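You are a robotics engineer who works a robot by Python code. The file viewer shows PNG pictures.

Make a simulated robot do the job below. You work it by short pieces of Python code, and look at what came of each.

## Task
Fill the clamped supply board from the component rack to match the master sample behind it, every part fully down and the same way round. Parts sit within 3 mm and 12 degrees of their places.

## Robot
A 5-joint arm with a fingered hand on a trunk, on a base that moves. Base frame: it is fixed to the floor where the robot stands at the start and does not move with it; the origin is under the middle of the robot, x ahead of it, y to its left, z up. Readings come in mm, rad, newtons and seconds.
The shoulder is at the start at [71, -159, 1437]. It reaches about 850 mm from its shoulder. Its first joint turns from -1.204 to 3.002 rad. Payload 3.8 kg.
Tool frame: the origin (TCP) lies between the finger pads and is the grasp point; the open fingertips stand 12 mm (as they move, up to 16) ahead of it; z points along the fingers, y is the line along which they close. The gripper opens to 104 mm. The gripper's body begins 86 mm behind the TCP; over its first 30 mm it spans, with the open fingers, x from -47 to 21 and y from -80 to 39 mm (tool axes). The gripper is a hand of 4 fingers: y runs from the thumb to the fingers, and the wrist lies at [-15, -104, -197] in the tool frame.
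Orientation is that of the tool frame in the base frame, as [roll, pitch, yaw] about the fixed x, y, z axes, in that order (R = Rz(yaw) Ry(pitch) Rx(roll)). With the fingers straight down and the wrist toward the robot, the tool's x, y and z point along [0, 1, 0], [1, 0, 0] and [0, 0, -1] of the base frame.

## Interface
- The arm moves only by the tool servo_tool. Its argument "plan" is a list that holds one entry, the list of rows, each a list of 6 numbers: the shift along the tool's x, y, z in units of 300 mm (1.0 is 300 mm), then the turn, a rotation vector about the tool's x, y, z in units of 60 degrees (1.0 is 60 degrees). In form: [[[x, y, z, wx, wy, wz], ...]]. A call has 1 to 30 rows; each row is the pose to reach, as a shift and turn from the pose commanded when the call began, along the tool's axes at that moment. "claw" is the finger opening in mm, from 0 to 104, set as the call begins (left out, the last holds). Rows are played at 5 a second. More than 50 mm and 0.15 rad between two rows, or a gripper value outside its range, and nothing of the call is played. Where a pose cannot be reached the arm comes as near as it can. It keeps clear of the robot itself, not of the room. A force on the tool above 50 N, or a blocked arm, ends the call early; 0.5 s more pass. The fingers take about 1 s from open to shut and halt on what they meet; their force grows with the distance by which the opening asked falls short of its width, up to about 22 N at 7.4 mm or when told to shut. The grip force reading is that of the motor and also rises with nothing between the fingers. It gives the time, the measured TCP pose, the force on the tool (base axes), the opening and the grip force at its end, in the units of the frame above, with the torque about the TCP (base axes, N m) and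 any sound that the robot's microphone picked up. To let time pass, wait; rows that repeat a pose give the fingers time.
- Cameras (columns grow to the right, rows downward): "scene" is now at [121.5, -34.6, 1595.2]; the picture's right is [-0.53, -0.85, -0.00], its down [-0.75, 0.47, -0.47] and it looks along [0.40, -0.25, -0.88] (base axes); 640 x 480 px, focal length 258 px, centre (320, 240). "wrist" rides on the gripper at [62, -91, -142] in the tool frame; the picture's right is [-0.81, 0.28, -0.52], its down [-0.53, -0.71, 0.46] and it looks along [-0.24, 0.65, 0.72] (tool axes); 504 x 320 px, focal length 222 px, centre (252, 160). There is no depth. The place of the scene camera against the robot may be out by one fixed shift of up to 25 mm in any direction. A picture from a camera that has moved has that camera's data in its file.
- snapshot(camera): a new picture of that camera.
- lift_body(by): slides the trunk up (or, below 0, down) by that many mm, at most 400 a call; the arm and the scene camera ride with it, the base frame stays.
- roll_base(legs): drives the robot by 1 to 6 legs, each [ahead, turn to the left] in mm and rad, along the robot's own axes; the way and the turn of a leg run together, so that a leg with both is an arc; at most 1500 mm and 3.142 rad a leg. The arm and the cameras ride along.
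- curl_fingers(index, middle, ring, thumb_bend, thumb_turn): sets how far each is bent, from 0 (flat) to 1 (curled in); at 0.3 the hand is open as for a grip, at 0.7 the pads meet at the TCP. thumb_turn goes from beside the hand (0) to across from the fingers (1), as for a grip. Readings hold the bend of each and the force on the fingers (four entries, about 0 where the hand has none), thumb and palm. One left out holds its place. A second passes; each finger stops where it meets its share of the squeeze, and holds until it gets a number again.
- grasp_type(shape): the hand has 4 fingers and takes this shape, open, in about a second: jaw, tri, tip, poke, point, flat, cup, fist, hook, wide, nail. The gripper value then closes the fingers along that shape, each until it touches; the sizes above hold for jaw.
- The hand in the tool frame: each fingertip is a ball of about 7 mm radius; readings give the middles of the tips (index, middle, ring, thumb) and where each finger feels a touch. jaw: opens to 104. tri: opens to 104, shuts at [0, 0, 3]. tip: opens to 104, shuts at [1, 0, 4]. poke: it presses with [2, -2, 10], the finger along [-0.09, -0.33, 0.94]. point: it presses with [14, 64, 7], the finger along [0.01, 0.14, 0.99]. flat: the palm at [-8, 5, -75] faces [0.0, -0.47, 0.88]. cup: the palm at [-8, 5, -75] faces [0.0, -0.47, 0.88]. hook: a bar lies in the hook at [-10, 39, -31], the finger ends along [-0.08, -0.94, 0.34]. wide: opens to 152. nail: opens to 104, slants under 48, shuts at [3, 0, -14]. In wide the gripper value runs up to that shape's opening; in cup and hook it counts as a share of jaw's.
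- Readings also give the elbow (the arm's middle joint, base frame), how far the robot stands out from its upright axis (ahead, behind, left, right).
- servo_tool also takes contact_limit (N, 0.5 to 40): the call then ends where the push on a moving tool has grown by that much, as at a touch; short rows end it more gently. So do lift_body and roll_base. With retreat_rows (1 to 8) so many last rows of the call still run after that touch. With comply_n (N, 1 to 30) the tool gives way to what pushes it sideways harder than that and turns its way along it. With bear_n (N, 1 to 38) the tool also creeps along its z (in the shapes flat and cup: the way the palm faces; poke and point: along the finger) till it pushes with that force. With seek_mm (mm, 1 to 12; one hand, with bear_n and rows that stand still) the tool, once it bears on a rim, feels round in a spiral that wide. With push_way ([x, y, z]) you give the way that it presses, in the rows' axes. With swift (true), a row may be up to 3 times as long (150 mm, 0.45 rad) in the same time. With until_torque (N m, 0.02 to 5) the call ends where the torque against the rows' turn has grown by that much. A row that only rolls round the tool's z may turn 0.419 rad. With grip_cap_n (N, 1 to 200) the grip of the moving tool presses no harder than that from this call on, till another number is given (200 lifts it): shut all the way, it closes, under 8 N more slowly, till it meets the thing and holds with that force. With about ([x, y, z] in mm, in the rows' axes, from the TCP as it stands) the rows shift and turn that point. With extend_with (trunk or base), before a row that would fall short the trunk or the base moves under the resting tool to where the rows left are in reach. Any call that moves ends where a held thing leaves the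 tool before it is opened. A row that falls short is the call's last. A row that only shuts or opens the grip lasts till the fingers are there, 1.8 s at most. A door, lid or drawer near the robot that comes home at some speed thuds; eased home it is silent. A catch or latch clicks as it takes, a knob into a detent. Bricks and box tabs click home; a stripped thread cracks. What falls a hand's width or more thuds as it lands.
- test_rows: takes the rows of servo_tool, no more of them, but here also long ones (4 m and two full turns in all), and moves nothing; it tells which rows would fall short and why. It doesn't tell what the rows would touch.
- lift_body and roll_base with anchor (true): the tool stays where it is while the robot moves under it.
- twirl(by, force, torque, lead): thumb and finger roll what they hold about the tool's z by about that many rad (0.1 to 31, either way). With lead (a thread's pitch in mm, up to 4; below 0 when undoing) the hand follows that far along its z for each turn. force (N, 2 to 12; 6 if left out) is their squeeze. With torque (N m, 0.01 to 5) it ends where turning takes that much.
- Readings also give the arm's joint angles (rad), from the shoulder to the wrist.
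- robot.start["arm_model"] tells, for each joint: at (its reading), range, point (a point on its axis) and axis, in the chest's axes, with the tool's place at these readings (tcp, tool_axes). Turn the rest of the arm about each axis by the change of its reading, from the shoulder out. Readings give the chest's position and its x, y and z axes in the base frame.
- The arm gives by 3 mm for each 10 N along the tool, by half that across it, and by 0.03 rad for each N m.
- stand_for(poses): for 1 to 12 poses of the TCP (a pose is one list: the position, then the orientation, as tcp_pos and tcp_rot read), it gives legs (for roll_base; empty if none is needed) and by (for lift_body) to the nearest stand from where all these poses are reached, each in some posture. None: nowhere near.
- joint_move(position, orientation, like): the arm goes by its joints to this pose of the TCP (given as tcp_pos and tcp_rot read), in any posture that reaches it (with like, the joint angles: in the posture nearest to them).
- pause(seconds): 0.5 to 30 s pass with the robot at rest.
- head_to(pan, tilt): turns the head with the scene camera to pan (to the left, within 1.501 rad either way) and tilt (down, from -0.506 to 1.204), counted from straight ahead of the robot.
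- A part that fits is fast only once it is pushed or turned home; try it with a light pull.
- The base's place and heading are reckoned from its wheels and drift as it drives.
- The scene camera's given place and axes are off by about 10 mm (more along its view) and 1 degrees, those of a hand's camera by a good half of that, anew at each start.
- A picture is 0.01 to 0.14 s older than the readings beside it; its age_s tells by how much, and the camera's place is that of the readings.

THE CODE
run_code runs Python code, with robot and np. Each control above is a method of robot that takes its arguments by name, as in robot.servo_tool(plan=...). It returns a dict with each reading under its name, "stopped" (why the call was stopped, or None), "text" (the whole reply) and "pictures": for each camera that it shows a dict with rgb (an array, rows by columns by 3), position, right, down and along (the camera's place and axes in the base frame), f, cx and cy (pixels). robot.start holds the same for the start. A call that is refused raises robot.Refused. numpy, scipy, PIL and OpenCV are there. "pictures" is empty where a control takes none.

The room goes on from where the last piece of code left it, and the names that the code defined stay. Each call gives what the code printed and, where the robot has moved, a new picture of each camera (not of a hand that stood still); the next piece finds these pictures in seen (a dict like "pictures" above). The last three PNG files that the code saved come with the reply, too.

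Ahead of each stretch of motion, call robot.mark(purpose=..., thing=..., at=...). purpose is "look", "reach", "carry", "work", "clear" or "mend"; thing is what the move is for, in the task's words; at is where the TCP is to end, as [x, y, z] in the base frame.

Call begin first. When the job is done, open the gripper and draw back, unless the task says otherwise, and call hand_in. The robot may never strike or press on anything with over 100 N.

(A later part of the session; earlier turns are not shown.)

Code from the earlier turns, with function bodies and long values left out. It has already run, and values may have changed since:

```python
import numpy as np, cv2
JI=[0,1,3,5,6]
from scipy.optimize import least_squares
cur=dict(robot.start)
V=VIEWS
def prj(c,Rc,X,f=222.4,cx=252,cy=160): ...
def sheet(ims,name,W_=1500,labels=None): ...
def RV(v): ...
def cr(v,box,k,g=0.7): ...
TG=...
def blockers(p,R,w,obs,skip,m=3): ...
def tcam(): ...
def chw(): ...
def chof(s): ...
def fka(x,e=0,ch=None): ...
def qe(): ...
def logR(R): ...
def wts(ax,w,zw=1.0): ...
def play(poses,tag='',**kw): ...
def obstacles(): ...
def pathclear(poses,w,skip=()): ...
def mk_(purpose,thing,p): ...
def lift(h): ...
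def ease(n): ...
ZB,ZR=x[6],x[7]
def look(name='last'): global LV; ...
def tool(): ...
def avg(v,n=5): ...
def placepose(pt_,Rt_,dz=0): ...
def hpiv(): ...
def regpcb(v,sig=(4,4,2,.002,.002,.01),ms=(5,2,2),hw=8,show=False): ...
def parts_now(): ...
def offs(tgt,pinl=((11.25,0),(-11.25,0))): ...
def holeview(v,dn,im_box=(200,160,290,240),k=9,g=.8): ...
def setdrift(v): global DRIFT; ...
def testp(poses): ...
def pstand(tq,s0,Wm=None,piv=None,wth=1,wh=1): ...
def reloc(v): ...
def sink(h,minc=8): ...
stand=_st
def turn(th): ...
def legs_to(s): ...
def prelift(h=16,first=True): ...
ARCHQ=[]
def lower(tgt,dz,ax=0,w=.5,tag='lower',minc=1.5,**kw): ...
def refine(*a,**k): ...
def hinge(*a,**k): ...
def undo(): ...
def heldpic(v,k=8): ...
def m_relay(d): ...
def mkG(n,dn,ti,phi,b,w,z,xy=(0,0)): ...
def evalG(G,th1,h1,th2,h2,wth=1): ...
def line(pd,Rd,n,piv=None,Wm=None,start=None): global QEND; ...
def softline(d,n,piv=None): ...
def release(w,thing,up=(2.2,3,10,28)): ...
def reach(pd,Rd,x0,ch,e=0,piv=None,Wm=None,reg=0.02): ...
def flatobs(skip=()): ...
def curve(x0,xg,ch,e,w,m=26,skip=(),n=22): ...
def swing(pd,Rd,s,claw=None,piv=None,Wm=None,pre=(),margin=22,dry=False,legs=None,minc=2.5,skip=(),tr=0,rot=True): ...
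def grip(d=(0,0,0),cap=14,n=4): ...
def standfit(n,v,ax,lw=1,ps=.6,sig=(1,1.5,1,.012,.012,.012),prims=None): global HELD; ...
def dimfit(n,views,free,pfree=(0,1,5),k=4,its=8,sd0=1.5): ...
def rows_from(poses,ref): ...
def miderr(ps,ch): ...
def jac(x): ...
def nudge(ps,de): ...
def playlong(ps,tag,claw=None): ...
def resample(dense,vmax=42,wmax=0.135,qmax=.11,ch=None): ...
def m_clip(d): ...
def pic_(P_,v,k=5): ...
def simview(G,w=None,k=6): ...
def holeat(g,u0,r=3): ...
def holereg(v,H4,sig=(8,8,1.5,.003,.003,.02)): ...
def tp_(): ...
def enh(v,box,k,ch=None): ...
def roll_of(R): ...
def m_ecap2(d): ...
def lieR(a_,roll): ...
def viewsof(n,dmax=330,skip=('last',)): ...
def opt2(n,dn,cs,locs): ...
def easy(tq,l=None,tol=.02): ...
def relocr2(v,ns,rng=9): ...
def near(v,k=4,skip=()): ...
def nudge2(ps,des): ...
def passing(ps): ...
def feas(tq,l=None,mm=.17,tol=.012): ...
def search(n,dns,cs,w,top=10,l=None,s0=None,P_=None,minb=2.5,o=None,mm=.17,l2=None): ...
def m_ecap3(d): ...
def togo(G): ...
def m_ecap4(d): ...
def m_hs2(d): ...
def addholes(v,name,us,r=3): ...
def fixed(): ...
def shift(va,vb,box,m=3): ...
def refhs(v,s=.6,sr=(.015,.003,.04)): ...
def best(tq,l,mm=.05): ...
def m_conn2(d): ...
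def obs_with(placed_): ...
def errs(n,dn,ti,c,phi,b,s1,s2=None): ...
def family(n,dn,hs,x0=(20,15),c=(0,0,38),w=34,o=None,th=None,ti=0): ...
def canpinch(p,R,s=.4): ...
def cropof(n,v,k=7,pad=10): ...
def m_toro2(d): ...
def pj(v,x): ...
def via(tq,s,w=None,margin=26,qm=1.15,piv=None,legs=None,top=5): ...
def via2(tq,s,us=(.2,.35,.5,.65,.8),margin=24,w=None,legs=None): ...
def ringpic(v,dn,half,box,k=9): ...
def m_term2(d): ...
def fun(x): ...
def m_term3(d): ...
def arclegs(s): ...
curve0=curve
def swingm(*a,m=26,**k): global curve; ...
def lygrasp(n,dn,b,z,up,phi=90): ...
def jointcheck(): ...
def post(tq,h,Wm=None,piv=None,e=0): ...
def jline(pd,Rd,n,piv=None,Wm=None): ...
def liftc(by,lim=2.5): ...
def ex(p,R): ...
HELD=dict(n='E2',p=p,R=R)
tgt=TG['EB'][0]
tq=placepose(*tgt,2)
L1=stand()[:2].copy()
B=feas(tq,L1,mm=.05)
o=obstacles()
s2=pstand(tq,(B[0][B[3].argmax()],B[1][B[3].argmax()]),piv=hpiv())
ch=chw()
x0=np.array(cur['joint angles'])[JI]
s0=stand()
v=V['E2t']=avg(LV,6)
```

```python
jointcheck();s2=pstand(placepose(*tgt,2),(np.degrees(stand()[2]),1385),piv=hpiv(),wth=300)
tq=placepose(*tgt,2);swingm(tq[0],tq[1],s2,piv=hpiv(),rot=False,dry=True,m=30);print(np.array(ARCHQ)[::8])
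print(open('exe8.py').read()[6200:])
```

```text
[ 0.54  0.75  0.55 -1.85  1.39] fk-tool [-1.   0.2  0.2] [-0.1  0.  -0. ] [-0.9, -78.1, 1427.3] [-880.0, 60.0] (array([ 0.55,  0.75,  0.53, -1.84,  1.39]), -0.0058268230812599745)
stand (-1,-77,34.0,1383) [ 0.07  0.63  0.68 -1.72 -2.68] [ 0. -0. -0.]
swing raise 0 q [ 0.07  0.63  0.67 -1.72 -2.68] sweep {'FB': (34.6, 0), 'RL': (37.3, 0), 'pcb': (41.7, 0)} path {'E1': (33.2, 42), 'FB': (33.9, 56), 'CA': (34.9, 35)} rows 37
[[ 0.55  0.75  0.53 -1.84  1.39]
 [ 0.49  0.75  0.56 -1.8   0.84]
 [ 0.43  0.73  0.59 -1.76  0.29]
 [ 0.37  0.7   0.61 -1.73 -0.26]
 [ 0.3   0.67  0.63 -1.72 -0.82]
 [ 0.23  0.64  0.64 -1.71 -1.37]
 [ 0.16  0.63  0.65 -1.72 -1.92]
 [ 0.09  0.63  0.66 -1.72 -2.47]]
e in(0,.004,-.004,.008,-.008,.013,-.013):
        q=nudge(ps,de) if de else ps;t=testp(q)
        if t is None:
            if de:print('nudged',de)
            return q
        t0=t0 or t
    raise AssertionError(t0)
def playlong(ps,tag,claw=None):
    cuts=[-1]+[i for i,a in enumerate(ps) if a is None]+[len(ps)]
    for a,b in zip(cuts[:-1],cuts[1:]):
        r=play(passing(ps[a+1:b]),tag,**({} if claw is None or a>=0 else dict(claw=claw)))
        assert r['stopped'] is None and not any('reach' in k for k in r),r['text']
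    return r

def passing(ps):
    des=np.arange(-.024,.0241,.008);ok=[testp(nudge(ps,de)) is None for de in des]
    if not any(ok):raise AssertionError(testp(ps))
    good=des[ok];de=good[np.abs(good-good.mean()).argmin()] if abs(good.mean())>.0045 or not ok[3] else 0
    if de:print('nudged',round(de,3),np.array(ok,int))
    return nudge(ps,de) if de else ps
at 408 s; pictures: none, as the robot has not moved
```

```python
swingm(tq[0],tq[1],s2,piv=hpiv(),rot=False,m=30)
v=V['E2v']=avg(LV,8);d=reloc(v);PL=((0,3.75),(0,-3.75));offs(tgt,PL);jointcheck();print(cur['finger forces'],cur['fingertips'][0],cur['fingertips'][3],shift(V['E2t'],v,(238,184,260,203),3))
sheet([heldpic(v,9),holeview(v,'EB',(170,150,300,260),6)],'a.png')
```

```text
swing raise 0 q [ 0.07  0.63  0.67 -1.72 -2.68] sweep {'FB': (34.6, 0), 'RL': (37.3, 0), 'pcb': (41.7, 0)} path {'E1': (33.2, 42), 'FB': (33.9, 56), 'CA': (34.9, 35)} rows 37
nudge ['5/6', '5/5', '5/5', '-5/5']
[swing] t 412.5 rows 18 stop None tcp [ 482.7 -457.1  934.1] err [-0.7  1.  -0.9] [ 0.  -0.2  0. ] F [0.3, 0.4, -0.3] w 11.3 g 14.3 h 1427.6 {'touch': [[2.2, 8.0, 4.0], None, None, [2.0, -9.3, 3.4]], "joints allow a turn about the tool's z of": [0.0, 0.0]}
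nudge ['10/5', '5/4', '5/5', '0/4']
[swing] t 416.6 rows 18 stop None tcp [ 434.5 -523.2  874.5] err [-0.8 -0.6  2.2] [-0.2  0.1  0.2] F [0.3, 0.4, 0.3] w 11.3 g 13.8 h 1427.6 {'touch': [[2.4, 7.5, 4.2], None, None, [2.2, -8.6, 2.9]], "joints allow a turn about the tool's z of": [0.0, 0.0]}
regpcb [2.39 0.33 0.36] [ 0.  -0.2  0.3] n 83 res 0.1
drift [1.7 0.9] 0.11 stand (1,-77,34.0,1428)
leads vs holes (part axes) [[-0.28, -1.67, 43.99], [-0.25, -1.67, 43.97]] tilt/yaw [0.1 0.4 0.2]
[ 0.05  0.64  0.69 -1.73 -2.68] fk-tool [-1.2 -0.9 -0.4] [-0.   0.1 -0.1] [-0.7, -77.7, 1427.6] [-880.0, 60.0] (array([ 0.06,  0.63,  0.69, -1.73, -2.68]), -0.0007881454715214534)
[12.7, 0.0, 0.1, 0.0, 12.7, 0.1] [2.8, 12.7, 3.8] [3.5, -14.0, 3.1] (array([ 0.56, -0.13]), 0.26)
at 417 s; pictures: scene, wrist, a.png
```

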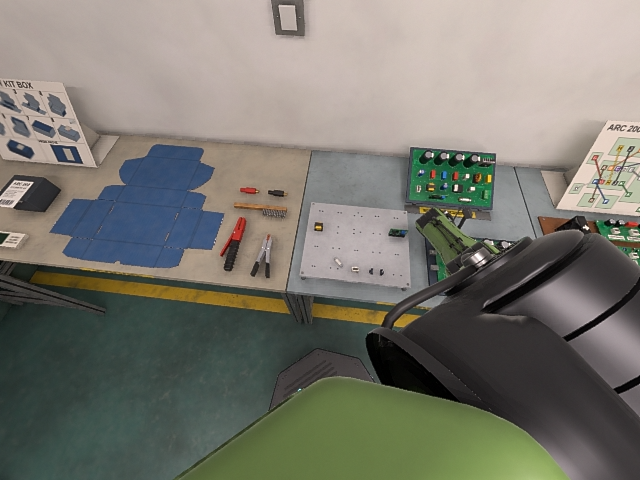

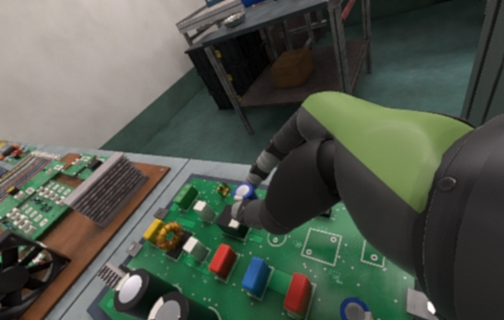

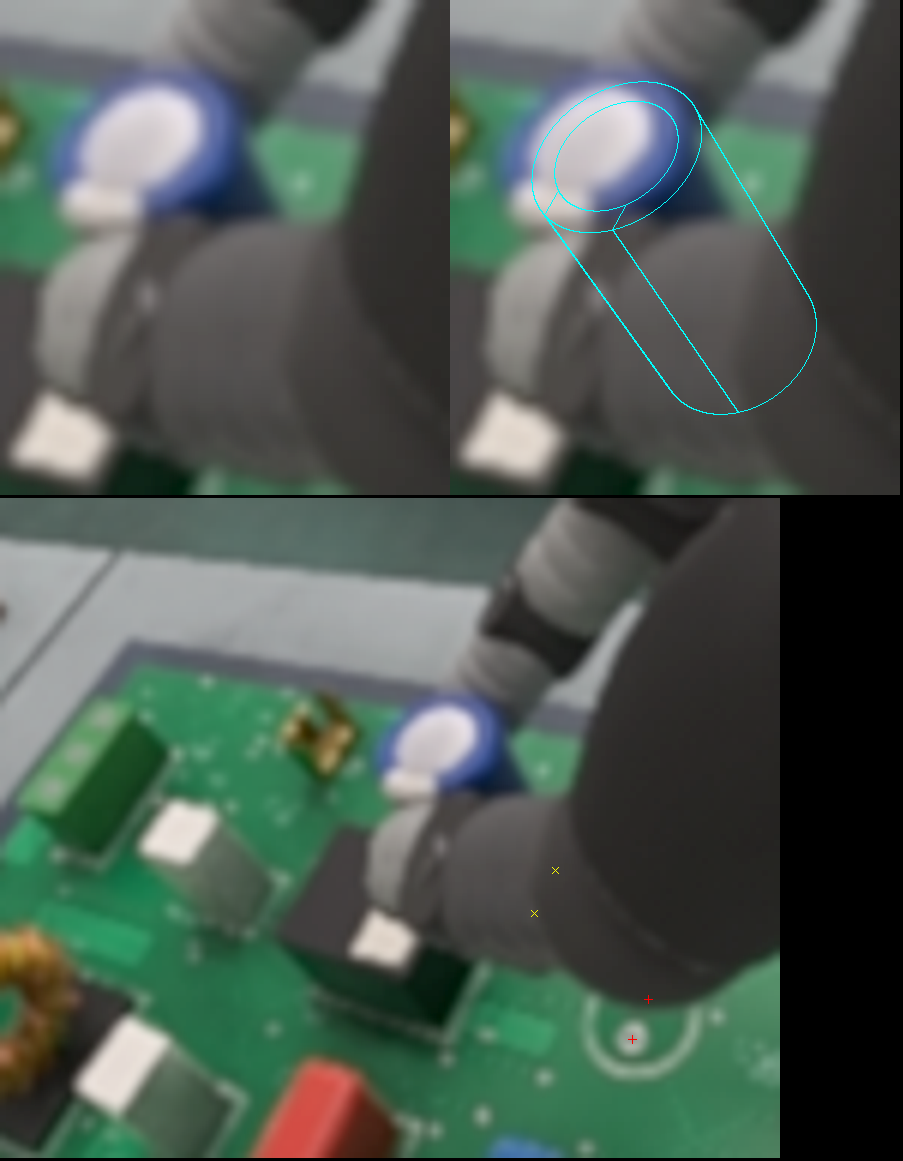

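```python
v=V['E2v']=avg(v,24)
box=(222,168,278,218);im=cr(v,box,16,.8).copy();im2=cr(V['E2t'],box,16,.8).copy()
sheet([im,im2],'a.png',W_=1900)
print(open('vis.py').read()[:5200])
```

```text
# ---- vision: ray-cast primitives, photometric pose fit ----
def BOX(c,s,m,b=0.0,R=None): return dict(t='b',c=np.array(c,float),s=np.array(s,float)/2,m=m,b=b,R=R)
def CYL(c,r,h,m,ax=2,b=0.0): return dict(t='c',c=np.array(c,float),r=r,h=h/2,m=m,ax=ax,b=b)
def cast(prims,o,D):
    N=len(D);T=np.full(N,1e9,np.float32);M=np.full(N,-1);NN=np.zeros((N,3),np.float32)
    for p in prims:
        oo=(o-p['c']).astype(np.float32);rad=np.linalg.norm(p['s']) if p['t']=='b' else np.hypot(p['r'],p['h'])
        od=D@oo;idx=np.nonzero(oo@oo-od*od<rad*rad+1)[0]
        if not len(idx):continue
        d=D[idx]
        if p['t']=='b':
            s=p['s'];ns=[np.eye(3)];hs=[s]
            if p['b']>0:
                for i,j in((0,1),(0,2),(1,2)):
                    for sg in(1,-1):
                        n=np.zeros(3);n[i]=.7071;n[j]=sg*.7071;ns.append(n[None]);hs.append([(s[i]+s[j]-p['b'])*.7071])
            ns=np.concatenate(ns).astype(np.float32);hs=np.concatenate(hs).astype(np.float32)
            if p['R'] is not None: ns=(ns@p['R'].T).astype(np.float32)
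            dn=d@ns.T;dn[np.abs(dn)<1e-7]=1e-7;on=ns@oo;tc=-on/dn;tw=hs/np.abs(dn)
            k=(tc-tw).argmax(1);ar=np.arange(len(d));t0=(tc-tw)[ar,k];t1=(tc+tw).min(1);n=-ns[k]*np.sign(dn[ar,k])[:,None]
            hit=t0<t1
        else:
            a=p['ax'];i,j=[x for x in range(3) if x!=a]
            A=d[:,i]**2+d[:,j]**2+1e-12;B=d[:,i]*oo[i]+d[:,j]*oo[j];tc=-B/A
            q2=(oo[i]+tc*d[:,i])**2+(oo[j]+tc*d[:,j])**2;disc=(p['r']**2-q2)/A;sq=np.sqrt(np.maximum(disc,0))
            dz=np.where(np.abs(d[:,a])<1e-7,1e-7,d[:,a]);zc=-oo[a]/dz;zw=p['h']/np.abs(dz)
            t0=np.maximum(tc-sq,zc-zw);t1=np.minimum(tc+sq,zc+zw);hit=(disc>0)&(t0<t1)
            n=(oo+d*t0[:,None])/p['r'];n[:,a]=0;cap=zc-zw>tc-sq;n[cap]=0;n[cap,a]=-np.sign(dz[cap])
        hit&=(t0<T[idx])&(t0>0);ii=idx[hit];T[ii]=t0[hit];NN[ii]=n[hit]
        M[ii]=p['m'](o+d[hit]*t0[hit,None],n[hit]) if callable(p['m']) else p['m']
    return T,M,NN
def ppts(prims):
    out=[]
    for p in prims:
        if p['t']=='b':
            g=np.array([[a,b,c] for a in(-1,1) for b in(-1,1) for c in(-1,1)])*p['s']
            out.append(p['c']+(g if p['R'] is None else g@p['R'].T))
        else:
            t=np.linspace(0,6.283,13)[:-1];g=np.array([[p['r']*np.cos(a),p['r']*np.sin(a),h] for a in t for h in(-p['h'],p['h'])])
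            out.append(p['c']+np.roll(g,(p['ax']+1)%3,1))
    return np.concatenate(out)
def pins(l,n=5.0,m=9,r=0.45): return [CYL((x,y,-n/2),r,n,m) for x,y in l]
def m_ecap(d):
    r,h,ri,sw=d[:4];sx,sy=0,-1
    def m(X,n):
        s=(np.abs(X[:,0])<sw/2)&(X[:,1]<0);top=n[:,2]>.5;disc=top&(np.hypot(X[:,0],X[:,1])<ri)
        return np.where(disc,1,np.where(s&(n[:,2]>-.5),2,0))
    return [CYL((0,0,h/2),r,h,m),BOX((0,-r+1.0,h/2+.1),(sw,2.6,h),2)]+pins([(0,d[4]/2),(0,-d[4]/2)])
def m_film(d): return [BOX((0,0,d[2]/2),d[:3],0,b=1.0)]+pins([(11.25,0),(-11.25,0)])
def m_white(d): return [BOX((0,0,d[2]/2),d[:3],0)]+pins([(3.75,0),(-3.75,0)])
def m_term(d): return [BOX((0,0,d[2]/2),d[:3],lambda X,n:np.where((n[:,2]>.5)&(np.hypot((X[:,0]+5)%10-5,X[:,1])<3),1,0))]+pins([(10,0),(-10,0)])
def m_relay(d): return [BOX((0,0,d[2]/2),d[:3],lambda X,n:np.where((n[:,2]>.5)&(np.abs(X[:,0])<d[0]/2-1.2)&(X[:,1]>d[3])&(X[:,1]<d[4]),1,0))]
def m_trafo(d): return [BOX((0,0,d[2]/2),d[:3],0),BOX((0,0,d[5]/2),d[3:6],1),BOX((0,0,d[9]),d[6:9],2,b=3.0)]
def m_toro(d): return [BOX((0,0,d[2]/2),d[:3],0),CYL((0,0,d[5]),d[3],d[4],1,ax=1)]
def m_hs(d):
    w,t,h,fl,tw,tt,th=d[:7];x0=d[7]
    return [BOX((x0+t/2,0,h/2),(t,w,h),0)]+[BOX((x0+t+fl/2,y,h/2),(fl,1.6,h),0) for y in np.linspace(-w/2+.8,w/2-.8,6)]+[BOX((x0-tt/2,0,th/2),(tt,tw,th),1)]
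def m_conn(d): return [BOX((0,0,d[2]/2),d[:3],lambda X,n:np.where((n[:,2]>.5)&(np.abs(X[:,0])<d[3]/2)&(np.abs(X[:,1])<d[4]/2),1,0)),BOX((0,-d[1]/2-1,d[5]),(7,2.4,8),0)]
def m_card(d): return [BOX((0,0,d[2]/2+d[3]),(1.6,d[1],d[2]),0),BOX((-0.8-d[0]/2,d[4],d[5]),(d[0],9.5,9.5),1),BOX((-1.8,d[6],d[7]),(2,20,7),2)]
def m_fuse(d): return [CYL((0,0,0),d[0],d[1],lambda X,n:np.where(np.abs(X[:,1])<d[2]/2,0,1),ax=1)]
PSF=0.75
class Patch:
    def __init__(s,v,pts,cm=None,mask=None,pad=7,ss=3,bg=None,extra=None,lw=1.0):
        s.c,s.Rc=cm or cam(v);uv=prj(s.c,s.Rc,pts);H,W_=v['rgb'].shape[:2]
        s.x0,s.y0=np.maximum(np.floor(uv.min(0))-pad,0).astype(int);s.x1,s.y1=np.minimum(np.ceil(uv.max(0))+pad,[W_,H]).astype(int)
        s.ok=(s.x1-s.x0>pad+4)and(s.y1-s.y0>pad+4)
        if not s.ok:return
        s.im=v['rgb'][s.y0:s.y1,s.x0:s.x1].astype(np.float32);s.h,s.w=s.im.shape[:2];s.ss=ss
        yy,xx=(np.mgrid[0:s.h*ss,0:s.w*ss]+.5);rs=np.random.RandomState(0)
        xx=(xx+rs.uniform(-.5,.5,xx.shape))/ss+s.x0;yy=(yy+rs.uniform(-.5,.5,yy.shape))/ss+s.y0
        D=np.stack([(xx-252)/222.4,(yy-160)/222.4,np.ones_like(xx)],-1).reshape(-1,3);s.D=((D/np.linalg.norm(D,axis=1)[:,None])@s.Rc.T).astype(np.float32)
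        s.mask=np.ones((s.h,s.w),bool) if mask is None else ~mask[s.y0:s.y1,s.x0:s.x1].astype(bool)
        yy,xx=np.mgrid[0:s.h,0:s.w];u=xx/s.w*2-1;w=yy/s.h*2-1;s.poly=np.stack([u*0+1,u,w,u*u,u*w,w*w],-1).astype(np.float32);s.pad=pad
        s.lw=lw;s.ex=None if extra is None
at 417 s; pictures: a.png
```

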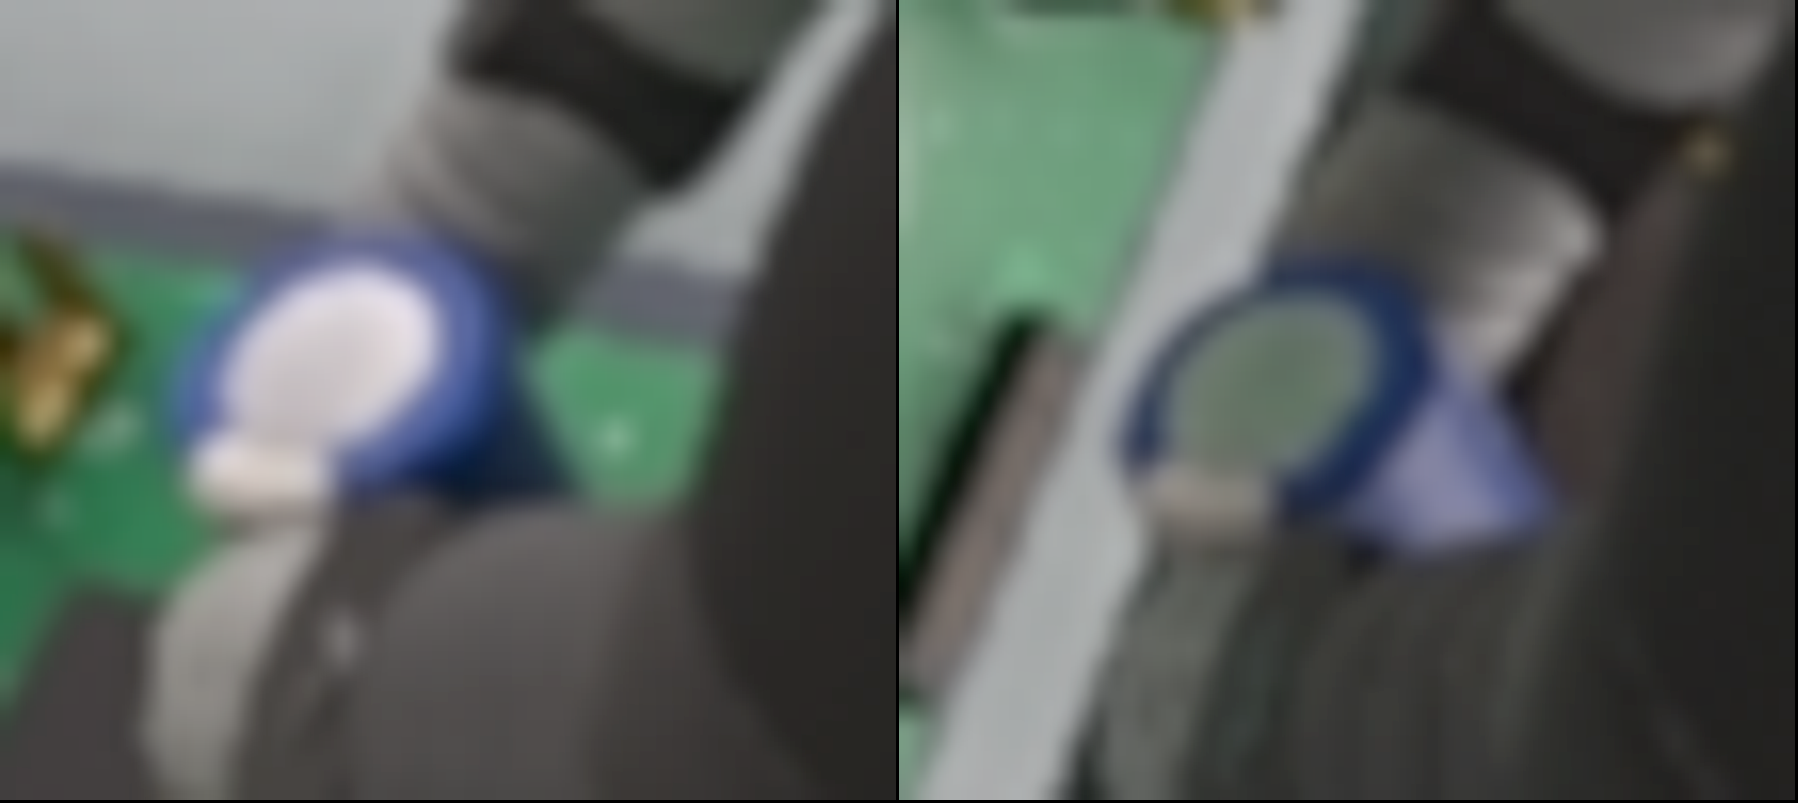

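```python
from scipy.ndimage import map_coordinates
def edgeat(g,u,n,r=2.2,sgn=0):
    t=np.linspace(-r,r,45);X=u[None]+t[:,None]*n;a=map_coordinates(g,[X[:,1]-.5,X[:,0]-.5],order=3);d=np.gradient(a,t)*(sgn or np.sign(a[-1]-a[0]));k=d.argmax();w=np.clip(d-.5*d[k],0,None)*(np.abs(t-t[k])<1.3)
    return u+n*(w@t/w.sum()),d[k]
c_,Rc_=tcam()
def discpts(v,p,R,angs):
    g=v['rgb'][...,0].astype(float);U=prj(c_,Rc_,np.array([[6*np.cos(a),6*np.sin(a),30.8] for a in angs])@R.T+p);U2=prj(c_,Rc_,np.array([[6*np.cos(a+.01),6*np.sin(a+.01),30.8] for a in angs])@R.T+p);cen=prj(c_,Rc_,p+R@[0,0,30.8]);out=[]
    for u,u2 in zip(U,U2):
        t=(u2-u)/np.linalg.norm(u2-u);n=np.array([t[1],-t[0]]);n*=np.sign(n@(u-cen));out.append(edgeat(g,u,n,1.8,-1)[0])
    return np.array(out)
def sil(p,R,r=8.25):
    a=R[:,2];d=c_-p;d-=a*(d@a);D=np.linalg.norm(d);d/=D;s=np.cross(a,d);best=None
    for sg in(1,-1):
        o=d*r*r/D+sg*s*r*np.sqrt(1-r*r/D/D);U=prj(c_,Rc_,np.array([p+o+a*30,p+o+a*5]))
        if best is None or U[0,0]>best[0,0]:best=U
    return best
def sidepts(v,p,R,ch,y0,y1):
    U=sil(p,R);t=(U[1]-U[0]);t/=np.linalg.norm(t);n=np.array([t[1],-t[0]]);g=(v['rgb'].astype(float)@np.array(ch));return np.array([edgeat(g,U[0]+t*(y-U[0,1])/t[1],n,2.)[0] for y in np.arange(y0,y1,.7)])
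def discres(p,R,U,b):
    a=R[:,2];D=np.c_[(U-[252,160])/222.4,np.ones(len(U))]@Rc_.T;top=p+a*30.8;X=c_+D*(((top-c_)@a)/(D@a))[:,None];rad=X-top;rr=np.linalg.norm(rad,axis=1);U2=prj(c_,Rc_,top+rad/rr[:,None]*6)
    T=prj(c_,Rc_,top+rad/rr[:,None]*6+np.cross(a,rad)*.01)-U2;N=np.c_[T[:,1],-T[:,0]];N/=np.linalg.norm(N,axis=1)[:,None];N*=np.sign(((U2-prj(c_,Rc_,top))*N).sum(1))[:,None];return ((U-U2)*N).sum(1)-b
def sideres(p,R,U):
    S_=sil(p,R);t=S_[1]-S_[0];t/=np.linalg.norm(t);return (U-S_[0])@np.array([t[1],-t[0]])
angs=np.radians(np.arange(-30,211,10));H0=dict(HELD)
def fitcap(v,p0,R0_,ch,y0,y1,sr=(.5,.5),show=True):
    p,R=p0,R0_;piv=p0+R0_@[0,0,23.3]
    for it in range(3):
        U=discpts(v,p,R,angs);Us=sidepts(v,p,R,ch,y0,y1)
        def fun(x):Q=RV(R0_@np.r_[x[3:5],0]);return piv+Q@(p0-piv)+x[:3],Q@R0_
        f=lambda x:np.r_[discres(*fun(x),U,x[5])/.12,(sideres(*fun(x),Us)-x[6])/.1,x[:3]/[3,.4,.7],x[3:5]/np.array(sr),x[5]/.3,x[6]/.4]
        s=least_squares(f,np.zeros(7),loss='soft_l1');p,R=fun(s.x)
    x=s.x;print('shift',x[:3].round(2),'tilt(part x,y)',np.degrees(x[3:5]).round(1),'bias',x[5:].round(2),'res',np.abs(s.fun[:25]).mean().round(2),np.abs(s.fun[25:-7]).mean().round(2),'side slope',np.degrees(np.arctan(np.polyfit(Us[:,1],Us[:,0],1)[0])).round(1),'model',np.degrees(np.arctan2(*(sil(p0,R0_)[1]-sil(p0,R0_)[0]))).round(1),'pins',(p+R@[0,0,-5]).round(2))
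    im=cr(v,box,14,.8).copy()
    for u in np.r_[U,Us]:cv2.circle(im,tuple(((u-box[:2])*14).astype(int).tolist()),2,(255,0,0),-1)
    return p,R,im
ims=[]
print('pins0',H0['p']+H0['R']@[0,0,-5])
for k,ch,y0,y1 in(('E2g',(1,0,0),192,199),('E2l',(0,-1,1),192,199),('E2t',(-.5,0,1),192,199)):ims.append(fitcap(V[k],H0['p'],H0['R'],ch,y0,y1)[2])
Q=RV(np.radians([0,2,0]));pv=H0['p']+H0['R']@[0,0,23.3];p1=pv+Q@(H0['p']-pv)+[2.3,0,-.2];R1=Q@H0['R'];print('pins prior',p1+R1@[0,0,-5])
p,R,im=fitcap(V['E2v'],p1,R1,(0,1,0),191,197.5);ims.append(im);sheet(ims,'a.png',W_=1600)
```

```text
pins0 [-23.33   0.85  20.51]
shift [ 0.09 -0.15  0.25] tilt(part x,y) [-1.7 -0.1] bias [-0.12  0.55] res 0.64 0.39 side slope 29.4 model 31.1 pins [-23.18  -0.12  20.84]
shift [ 0.17 -0.1   0.16] tilt(part x,y) [-0.3 -0.3] bias [-0.21  0.84] res 0.58 0.98 side slope 30.5 model 31.1 pins [-23.22   0.6   20.58]
shift [ 0.07 -0.16  0.27] tilt(part x,y) [-2.8 -0.9] bias [-0.3   1.42] res 0.62 0.47 side slope 27.8 model 31.1 pins [-23.34  -0.74  20.63]
pins prior [-20.45   0.85  21.11]
shift [ 0.85 -0.19  0.43] tilt(part x,y) [-0.9  2.1] bias [-0.44  0.25] res 0.4 0.35 side slope 25.7 model 29.1 pins [-18.92   0.43  22.44]
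at 417 s; pictures: a.png
```

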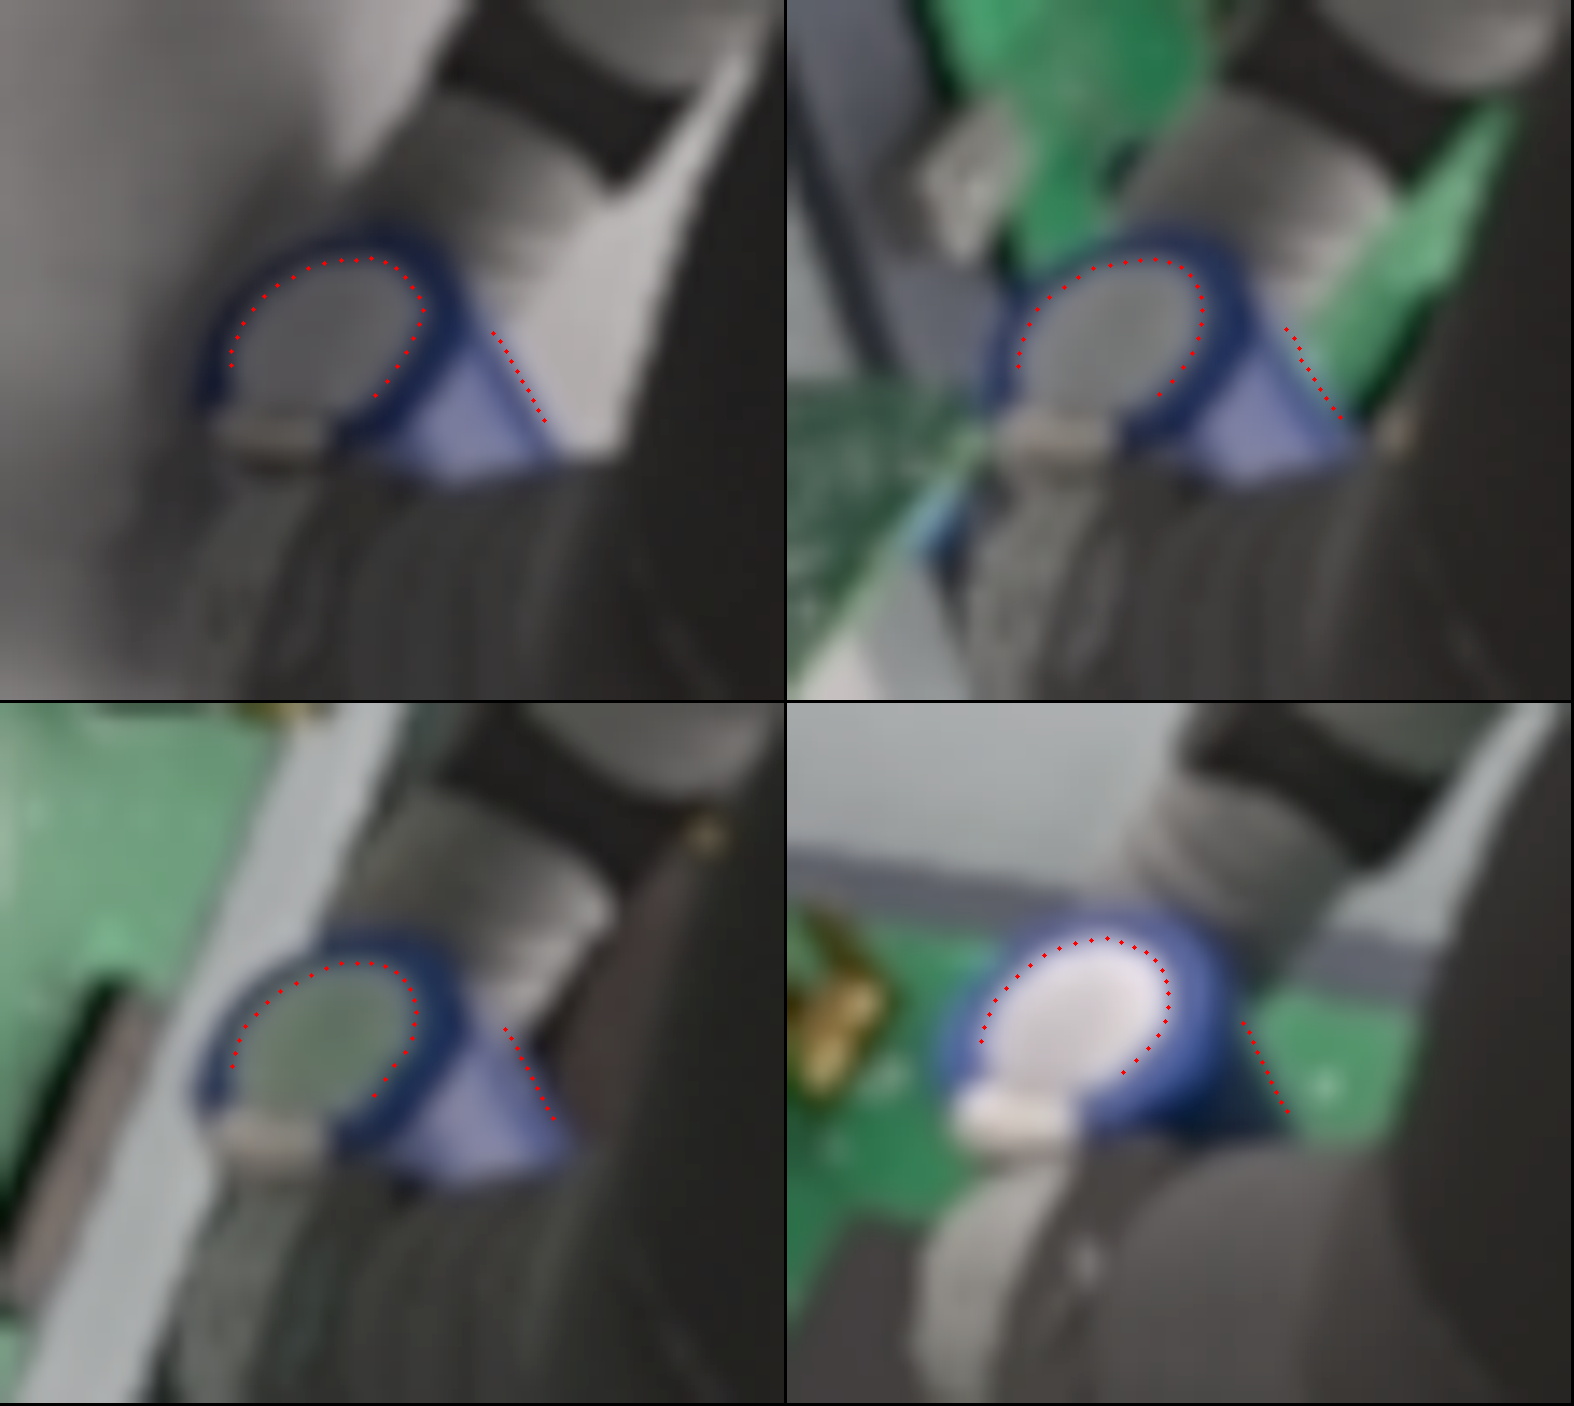

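```python
Q=RV(np.radians([0,3.6,0]));Rn=Q@H0['R']@RV(np.radians([-.6,0,0]));top=p+R@[0,0,30.8]-[0,0,.1]
HELD.update(p=top-Rn@[0,0,30.8],R=Rn);print(HELD['p']+Rn@[0,0,-5],tp_());offs(tgt,PL)
for h in(1370,1380,1390,1400):
    tq=placepose(*tgt,2);x_,p_,R_=post(tq,h,wts(tgt[1][:,2],.3),hpiv());print(h,x_,np.degrees(tgt[1].T@logR(R_@tq[1].T)).round(1))
sheet([heldpic(v,10)],'a.png')
```

```text
[-19.14   0.36  22.07] [array([-1.8, 13.7, 23.5]), array([  3.3, -12.5,  24.6])]
leads vs holes (part axes) [[-3.76, -2.81, 46.51], [-3.74, -2.81, 46.66]] tilt/yaw [-1.1  3.9  0.2]
1370 [-0.08  0.64  0.92 -1.8  -2.73] [1.  3.1 7. ]
1380 [ 0.    0.63  0.78 -1.75 -2.73] [1.  2.5 3.9]
1390 [ 0.13  0.62  0.56 -1.67 -2.72] [ 0.9  1.5 -1. ]
1400 [ 0.14  0.62  0.52 -1.62 -2.73] [ 0.2  0.3 -0.3]
at 417 s; pictures: a.png
```

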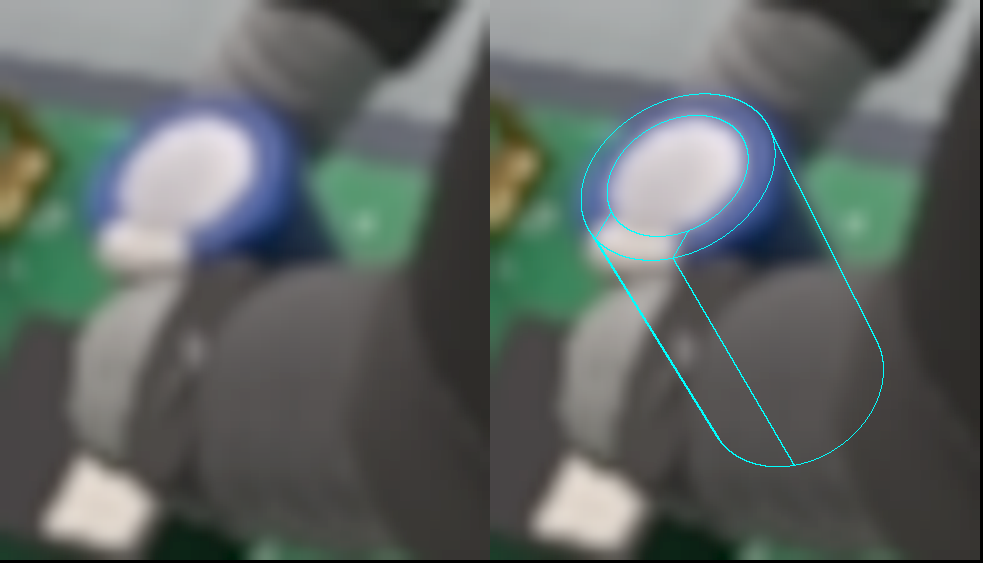

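```python
dz=2+(stand()[3]-1396);tq=placepose(*tgt,dz);ps=jline(tq[0],tq[1],ease(4),piv=hpiv(),Wm=wts(tgt[1][:,2],.3));print(testp(ps),pathclear(ps,15))
assert testp(ps) is None
play(ps,'align');v=avg(LV,3);regpcb(v);setdrift(v);offs(tgt,PL);jointcheck()
hh=(parts_now()[0]+parts_now()[1]@[0,0,-5])[2]-ZB
sink(stand()[3]-hh+4.5,minc=2.5)
v=V['E2p0']=avg(LV,12);regpcb(v);setdrift(v);offs(tgt,PL);jointcheck();print(cur['fingertips'][0],cur['fingertips'][3],shift(V['E2v'],v,(234,182,254,201),3))
sheet([heldpic(v,9),holeview(v,'EB',(190,160,300,260),6)],'a.png')
```

```text
jline q [ 0.14  0.62  0.52 -1.64 -2.73] left [-1.   0.7  0. ]
None {'FB': (26.5, 3), 'pcb': (28.5, 3), 'RL': (29.7, 3)}
[align] t 417.9 rows 4 stop None tcp [ 435.1 -521.5  856.3] err [-0.1 -0.9 -0.9] [ 0.1  0.1 -0.2] F [-0.1, -0.8, -0.6] w 11.1 g 13.9 h 1427.6 {'touch': [[3.5, 8.4, 4.0], None, None, [3.1, -8.9, 2.6]], "joints allow a turn about the tool's z of": [0.0, 0.0]}
regpcb [-0.01  1.49  0.31] [-0.3  0.1 -0.1] n 81 res 0.11
drift [1.4 2.8] 0.09 stand (1,-75,34.0,1428)
leads vs holes (part axes) [[0.63, 0.19, 28.05], [0.5, 0.19, 27.98]] tilt/yaw [ 0.6  0.7 -1. ]
[ 0.15  0.62  0.52 -1.63 -2.73] fk-tool [-0.6  1.3 -0.1] [ 0. -0. -0.] [-0.5, -77.5, 1427.6] [-880.0, 60.0] (array([ 0.15,  0.62,  0.5 , -1.62, -2.73]), -0.0037682902807614008)
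sink -24 {'pcb': (4.5, 11), 'FB': (13.1, 11), 'socket': (14.3, 11)}
lift -23.5 None stand (2,-75,34.0,1406) tcp [ 434.6 -519.1  834. ]
regpcb [ 0.72 -0.82  0.31] [ 0.2  0.1 -0.4] n 58 res 0.1
drift [2.5 3.1] 0.02 stand (3,-75,33.9,1406)
leads vs holes (part axes) [[0.94, -0.05, 5.71], [0.82, -0.05, 5.65]] tilt/yaw [ 0.4  0.4 -0.9]
[ 0.15  0.62  0.5  -1.62 -2.73] fk-tool [-0.2 -0.2 -0.8] [ 0.   0.1 -0.1] [0.4, -78.2, 1406.5] [-856.0, 84.0] (array([ 0.14,  0.62,  0.52, -1.63, -2.73]), 0.005006987790732343)
[2.8, 12.7, 3.8] [3.5, -14.0, 3.1] (array([0.11, 0.01]), 0.96)
at 419 s; pictures: scene, wrist, a.png
```

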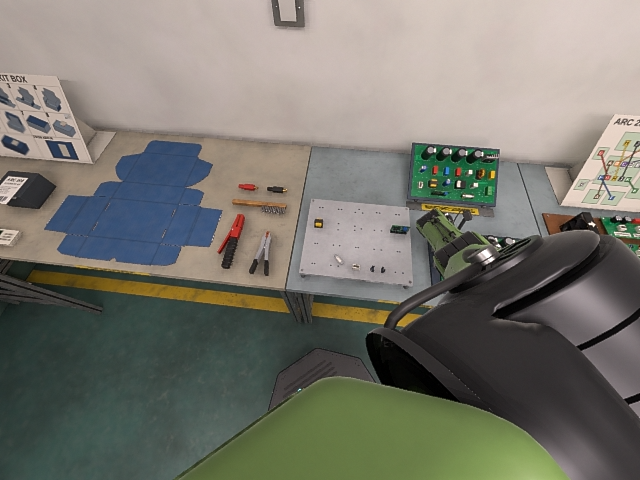

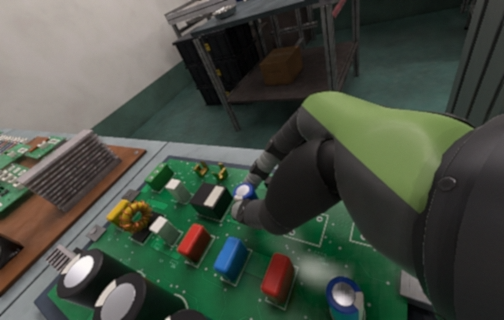

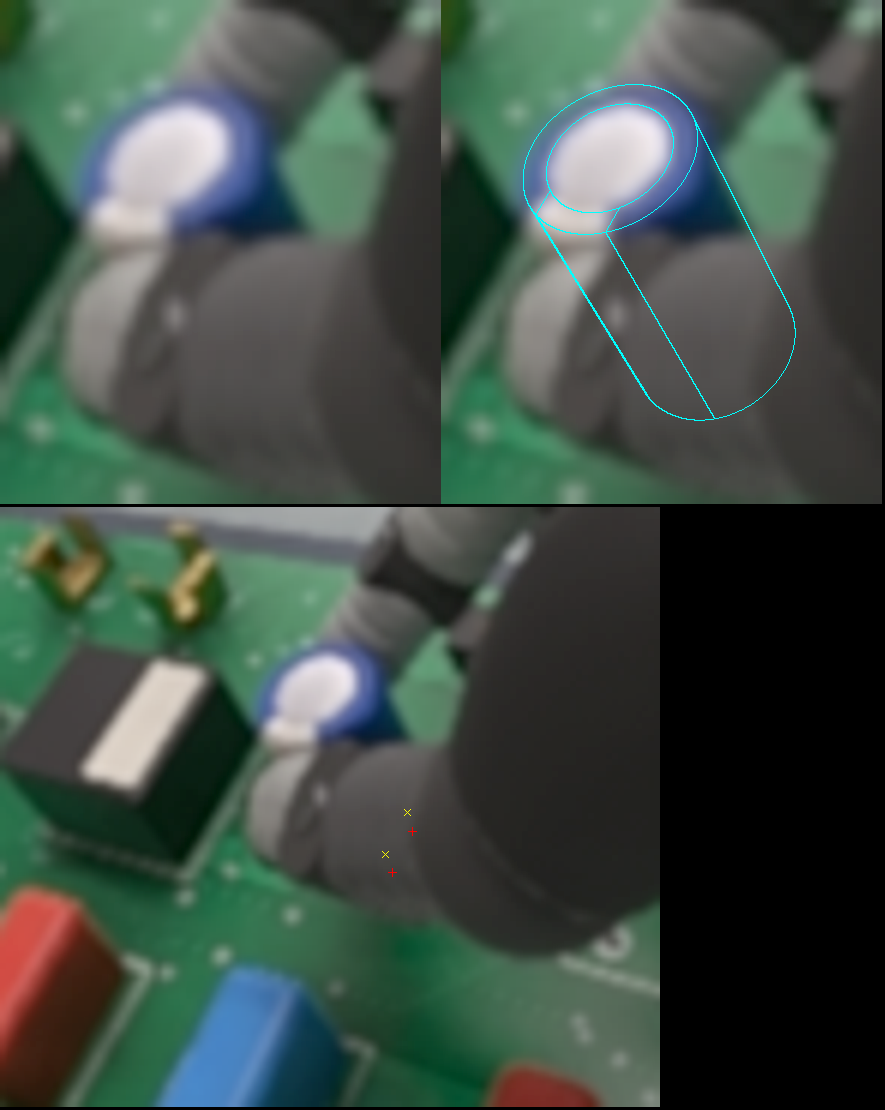

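```python
def nudgeto(tgt,dz,off=(0,0),n=2,tag='trim',**kw):
    pt,Rt=tool();pv=hpiv();goal=tgt[0]+tgt[1]@np.r_[off,0]+[0,0,dz];ps=jline(goal-Rt@pv,Rt,n,piv=pv,Wm=np.eye(3)*.5);return play(ps,tag,**kw)
nudgeto(tgt,4)
v=V['E2p']=avg(LV,8);regpcb(v);setdrift(v);offs(tgt,PL);jointcheck();print(shift(V['E2v'],v,(234,182,254,201),3))
```

```text
jline q [ 0.15  0.62  0.5  -1.61 -2.73] left [ 0.3 -0.1  0. ]
[trim] t 419.8 rows 2 stop None tcp [ 435.7 -520.3  832.3] err [ 0.6  0.4 -0.3] [-0.2  0.3 -0.3] F [0.1, -0.5, -0.6] w 11.1 g 14.0 h 1404.2 {'touch': [[2.7, 8.5, 3.9], None, None, [3.7, -9.8, 3.1]], "joints allow a turn about the tool's z of": [0.0, 0.0]}
regpcb [-0.46 -0.96 -0.48] [-0.7 -0.1  1.7] n 57 res 0.11
drift [0.6 1.3] 0.08 stand (-1,-76,34.0,1404)
leads vs holes (part axes) [[-0.8, -0.25, 3.3], [-0.92, -0.25, 3.24]] tilt/yaw [ 0.5  0.6 -0.9]
[ 0.15  0.62  0.5  -1.62 -2.73] fk-tool [-3.1 -0.1 -0.2] [ 0.1  0.  -0. ] [-1.4, -77.6, 1404.2] [-856.0, 84.0] (array([ 0.18,  0.62,  0.47, -1.6 , -2.73]), -0.015537842158695244)
(array([0.11, 0.  ]), 0.96)
at 420 s; pictures: scene, wrist
```

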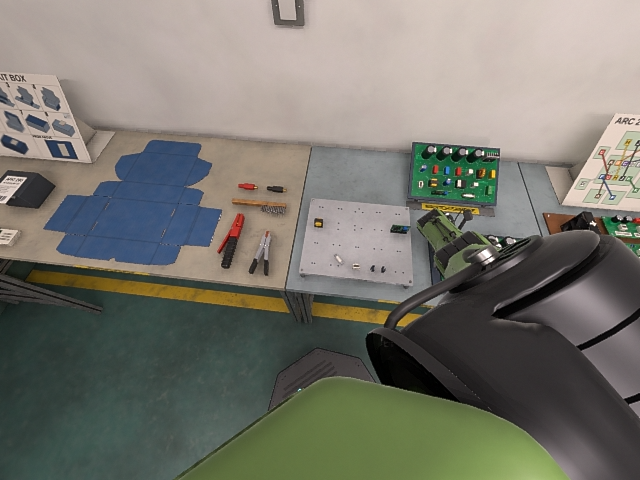

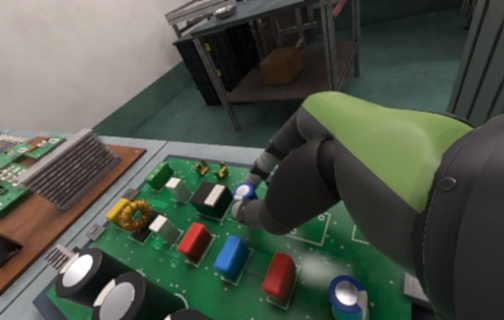

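```python
nudgeto(tgt,2.4,off=(-.3,-.1))
v=V['E2p']=avg(LV,8);regpcb(v);setdrift(v);offs(tgt,PL)
pp,Rp=parts_now();e_=tgt[1].T@(pp+Rp@[0,0,-5]-tgt[0]);print(e_)
if np.abs(e_[:2]).max()<.6:
    liftc(-(e_[2]+5.3),2)
    v=V['E2s']=avg(LV,8);regpcb(v);setdrift(v);offs(tgt,PL);print(shift(V['E2p'],v,(234,182,254,201),3),cur['fingertips'][0],cur['fingertips'][3])
sheet([heldpic(v,9)],'a.png')
```

```text
jline q [ 0.15  0.62  0.5  -1.62 -2.73] left [ 0.1 -0.1  0. ]
[trim] t 420.5 rows 2 stop None tcp [ 432.6 -520.9  829.8] err [-2.6  0.2 -1.2] [ 0.1  0.1 -0.1] F [-0.3, 0.8, 0.0] w 11.1 g 14.4 h 1404.2 {'touch': [[3.2, 7.8, 3.7], None, None, [2.6, -9.4, 2.5]], "joints allow a turn about the tool's z of": [0.0, 0.0]}
regpcb [1.7  0.38 0.74] [ 0.6 -0.1  1.1] n 67 res 0.09
drift [1.9 0.5] 0.16 stand (1,-77,34.1,1404)
leads vs holes (part axes) [[0.25, 0.81, 1.87], [0.13, 0.81, 1.8]] tilt/yaw [ 0.5  0.4 -0.9]
[0.19 0.81 1.83]
at 421 s; pictures: scene, wrist, a.png
```

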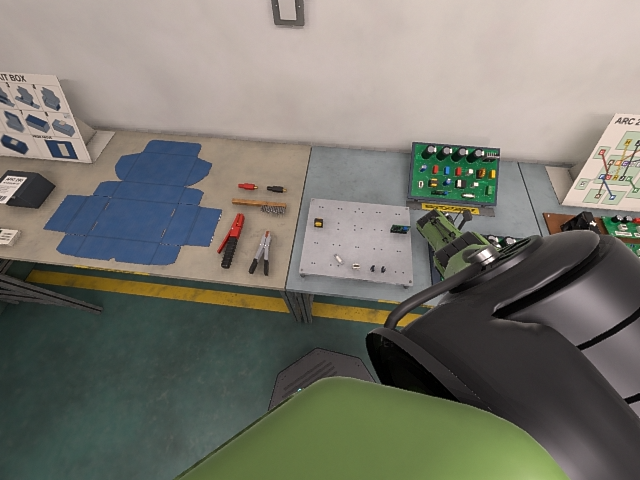

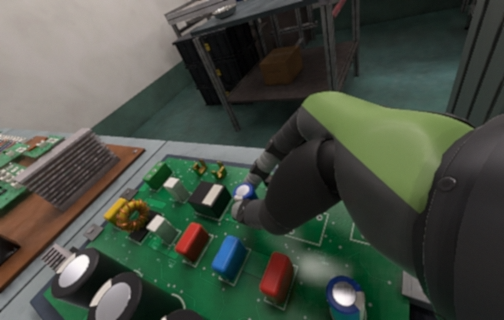

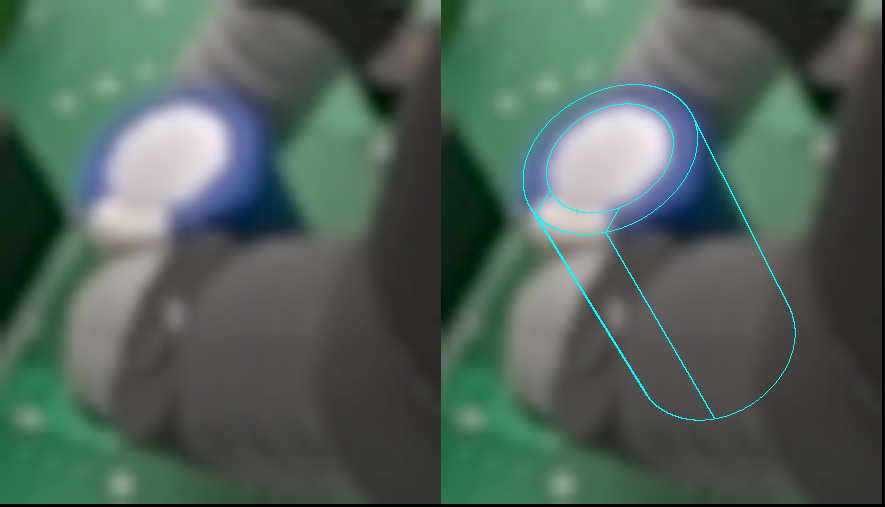

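```python
liftc(-(e_[2]+5.3),2)
v=V['E2s']=avg(LV,8);regpcb(v);setdrift(v);offs(tgt,PL);print(shift(V['E2p'],v,(234,182,254,201),3),cur['fingertips'][0],cur['fingertips'][3])
sheet([heldpic(v,9)],'a.png')
```

```text
lift -7.1 the force on the tool changed by as much as was asked; the commanded pose is now the measured one (1,-77,34.1,1396) [ 436.3 -522.   825.4] [-1.1, 0.6, -0.2] [13.5, 0.0, 0.0, 0.0, 12.8, 0.0] [[2.8, 8.7, 3.9], None, None, [3.2, -8.2, 2.8]] None
regpcb [-1.63  0.67 -1.11] [-0.3 -0.3 -1.8] n 62 res 0.1
drift [0.1 2.5] 0.03 stand (-1,-75,33.9,1396)
leads vs holes (part axes) [[-0.53, 0.62, -4.28], [-0.66, 0.62, -4.34]] tilt/yaw [ 0.5  0.6 -1. ]
(array([ 0.07, -0.02]), 0.98) [2.8, 12.7, 3.8] [3.5, -14.0, 3.1]
at 422 s; pictures: scene, wrist, a.png
```

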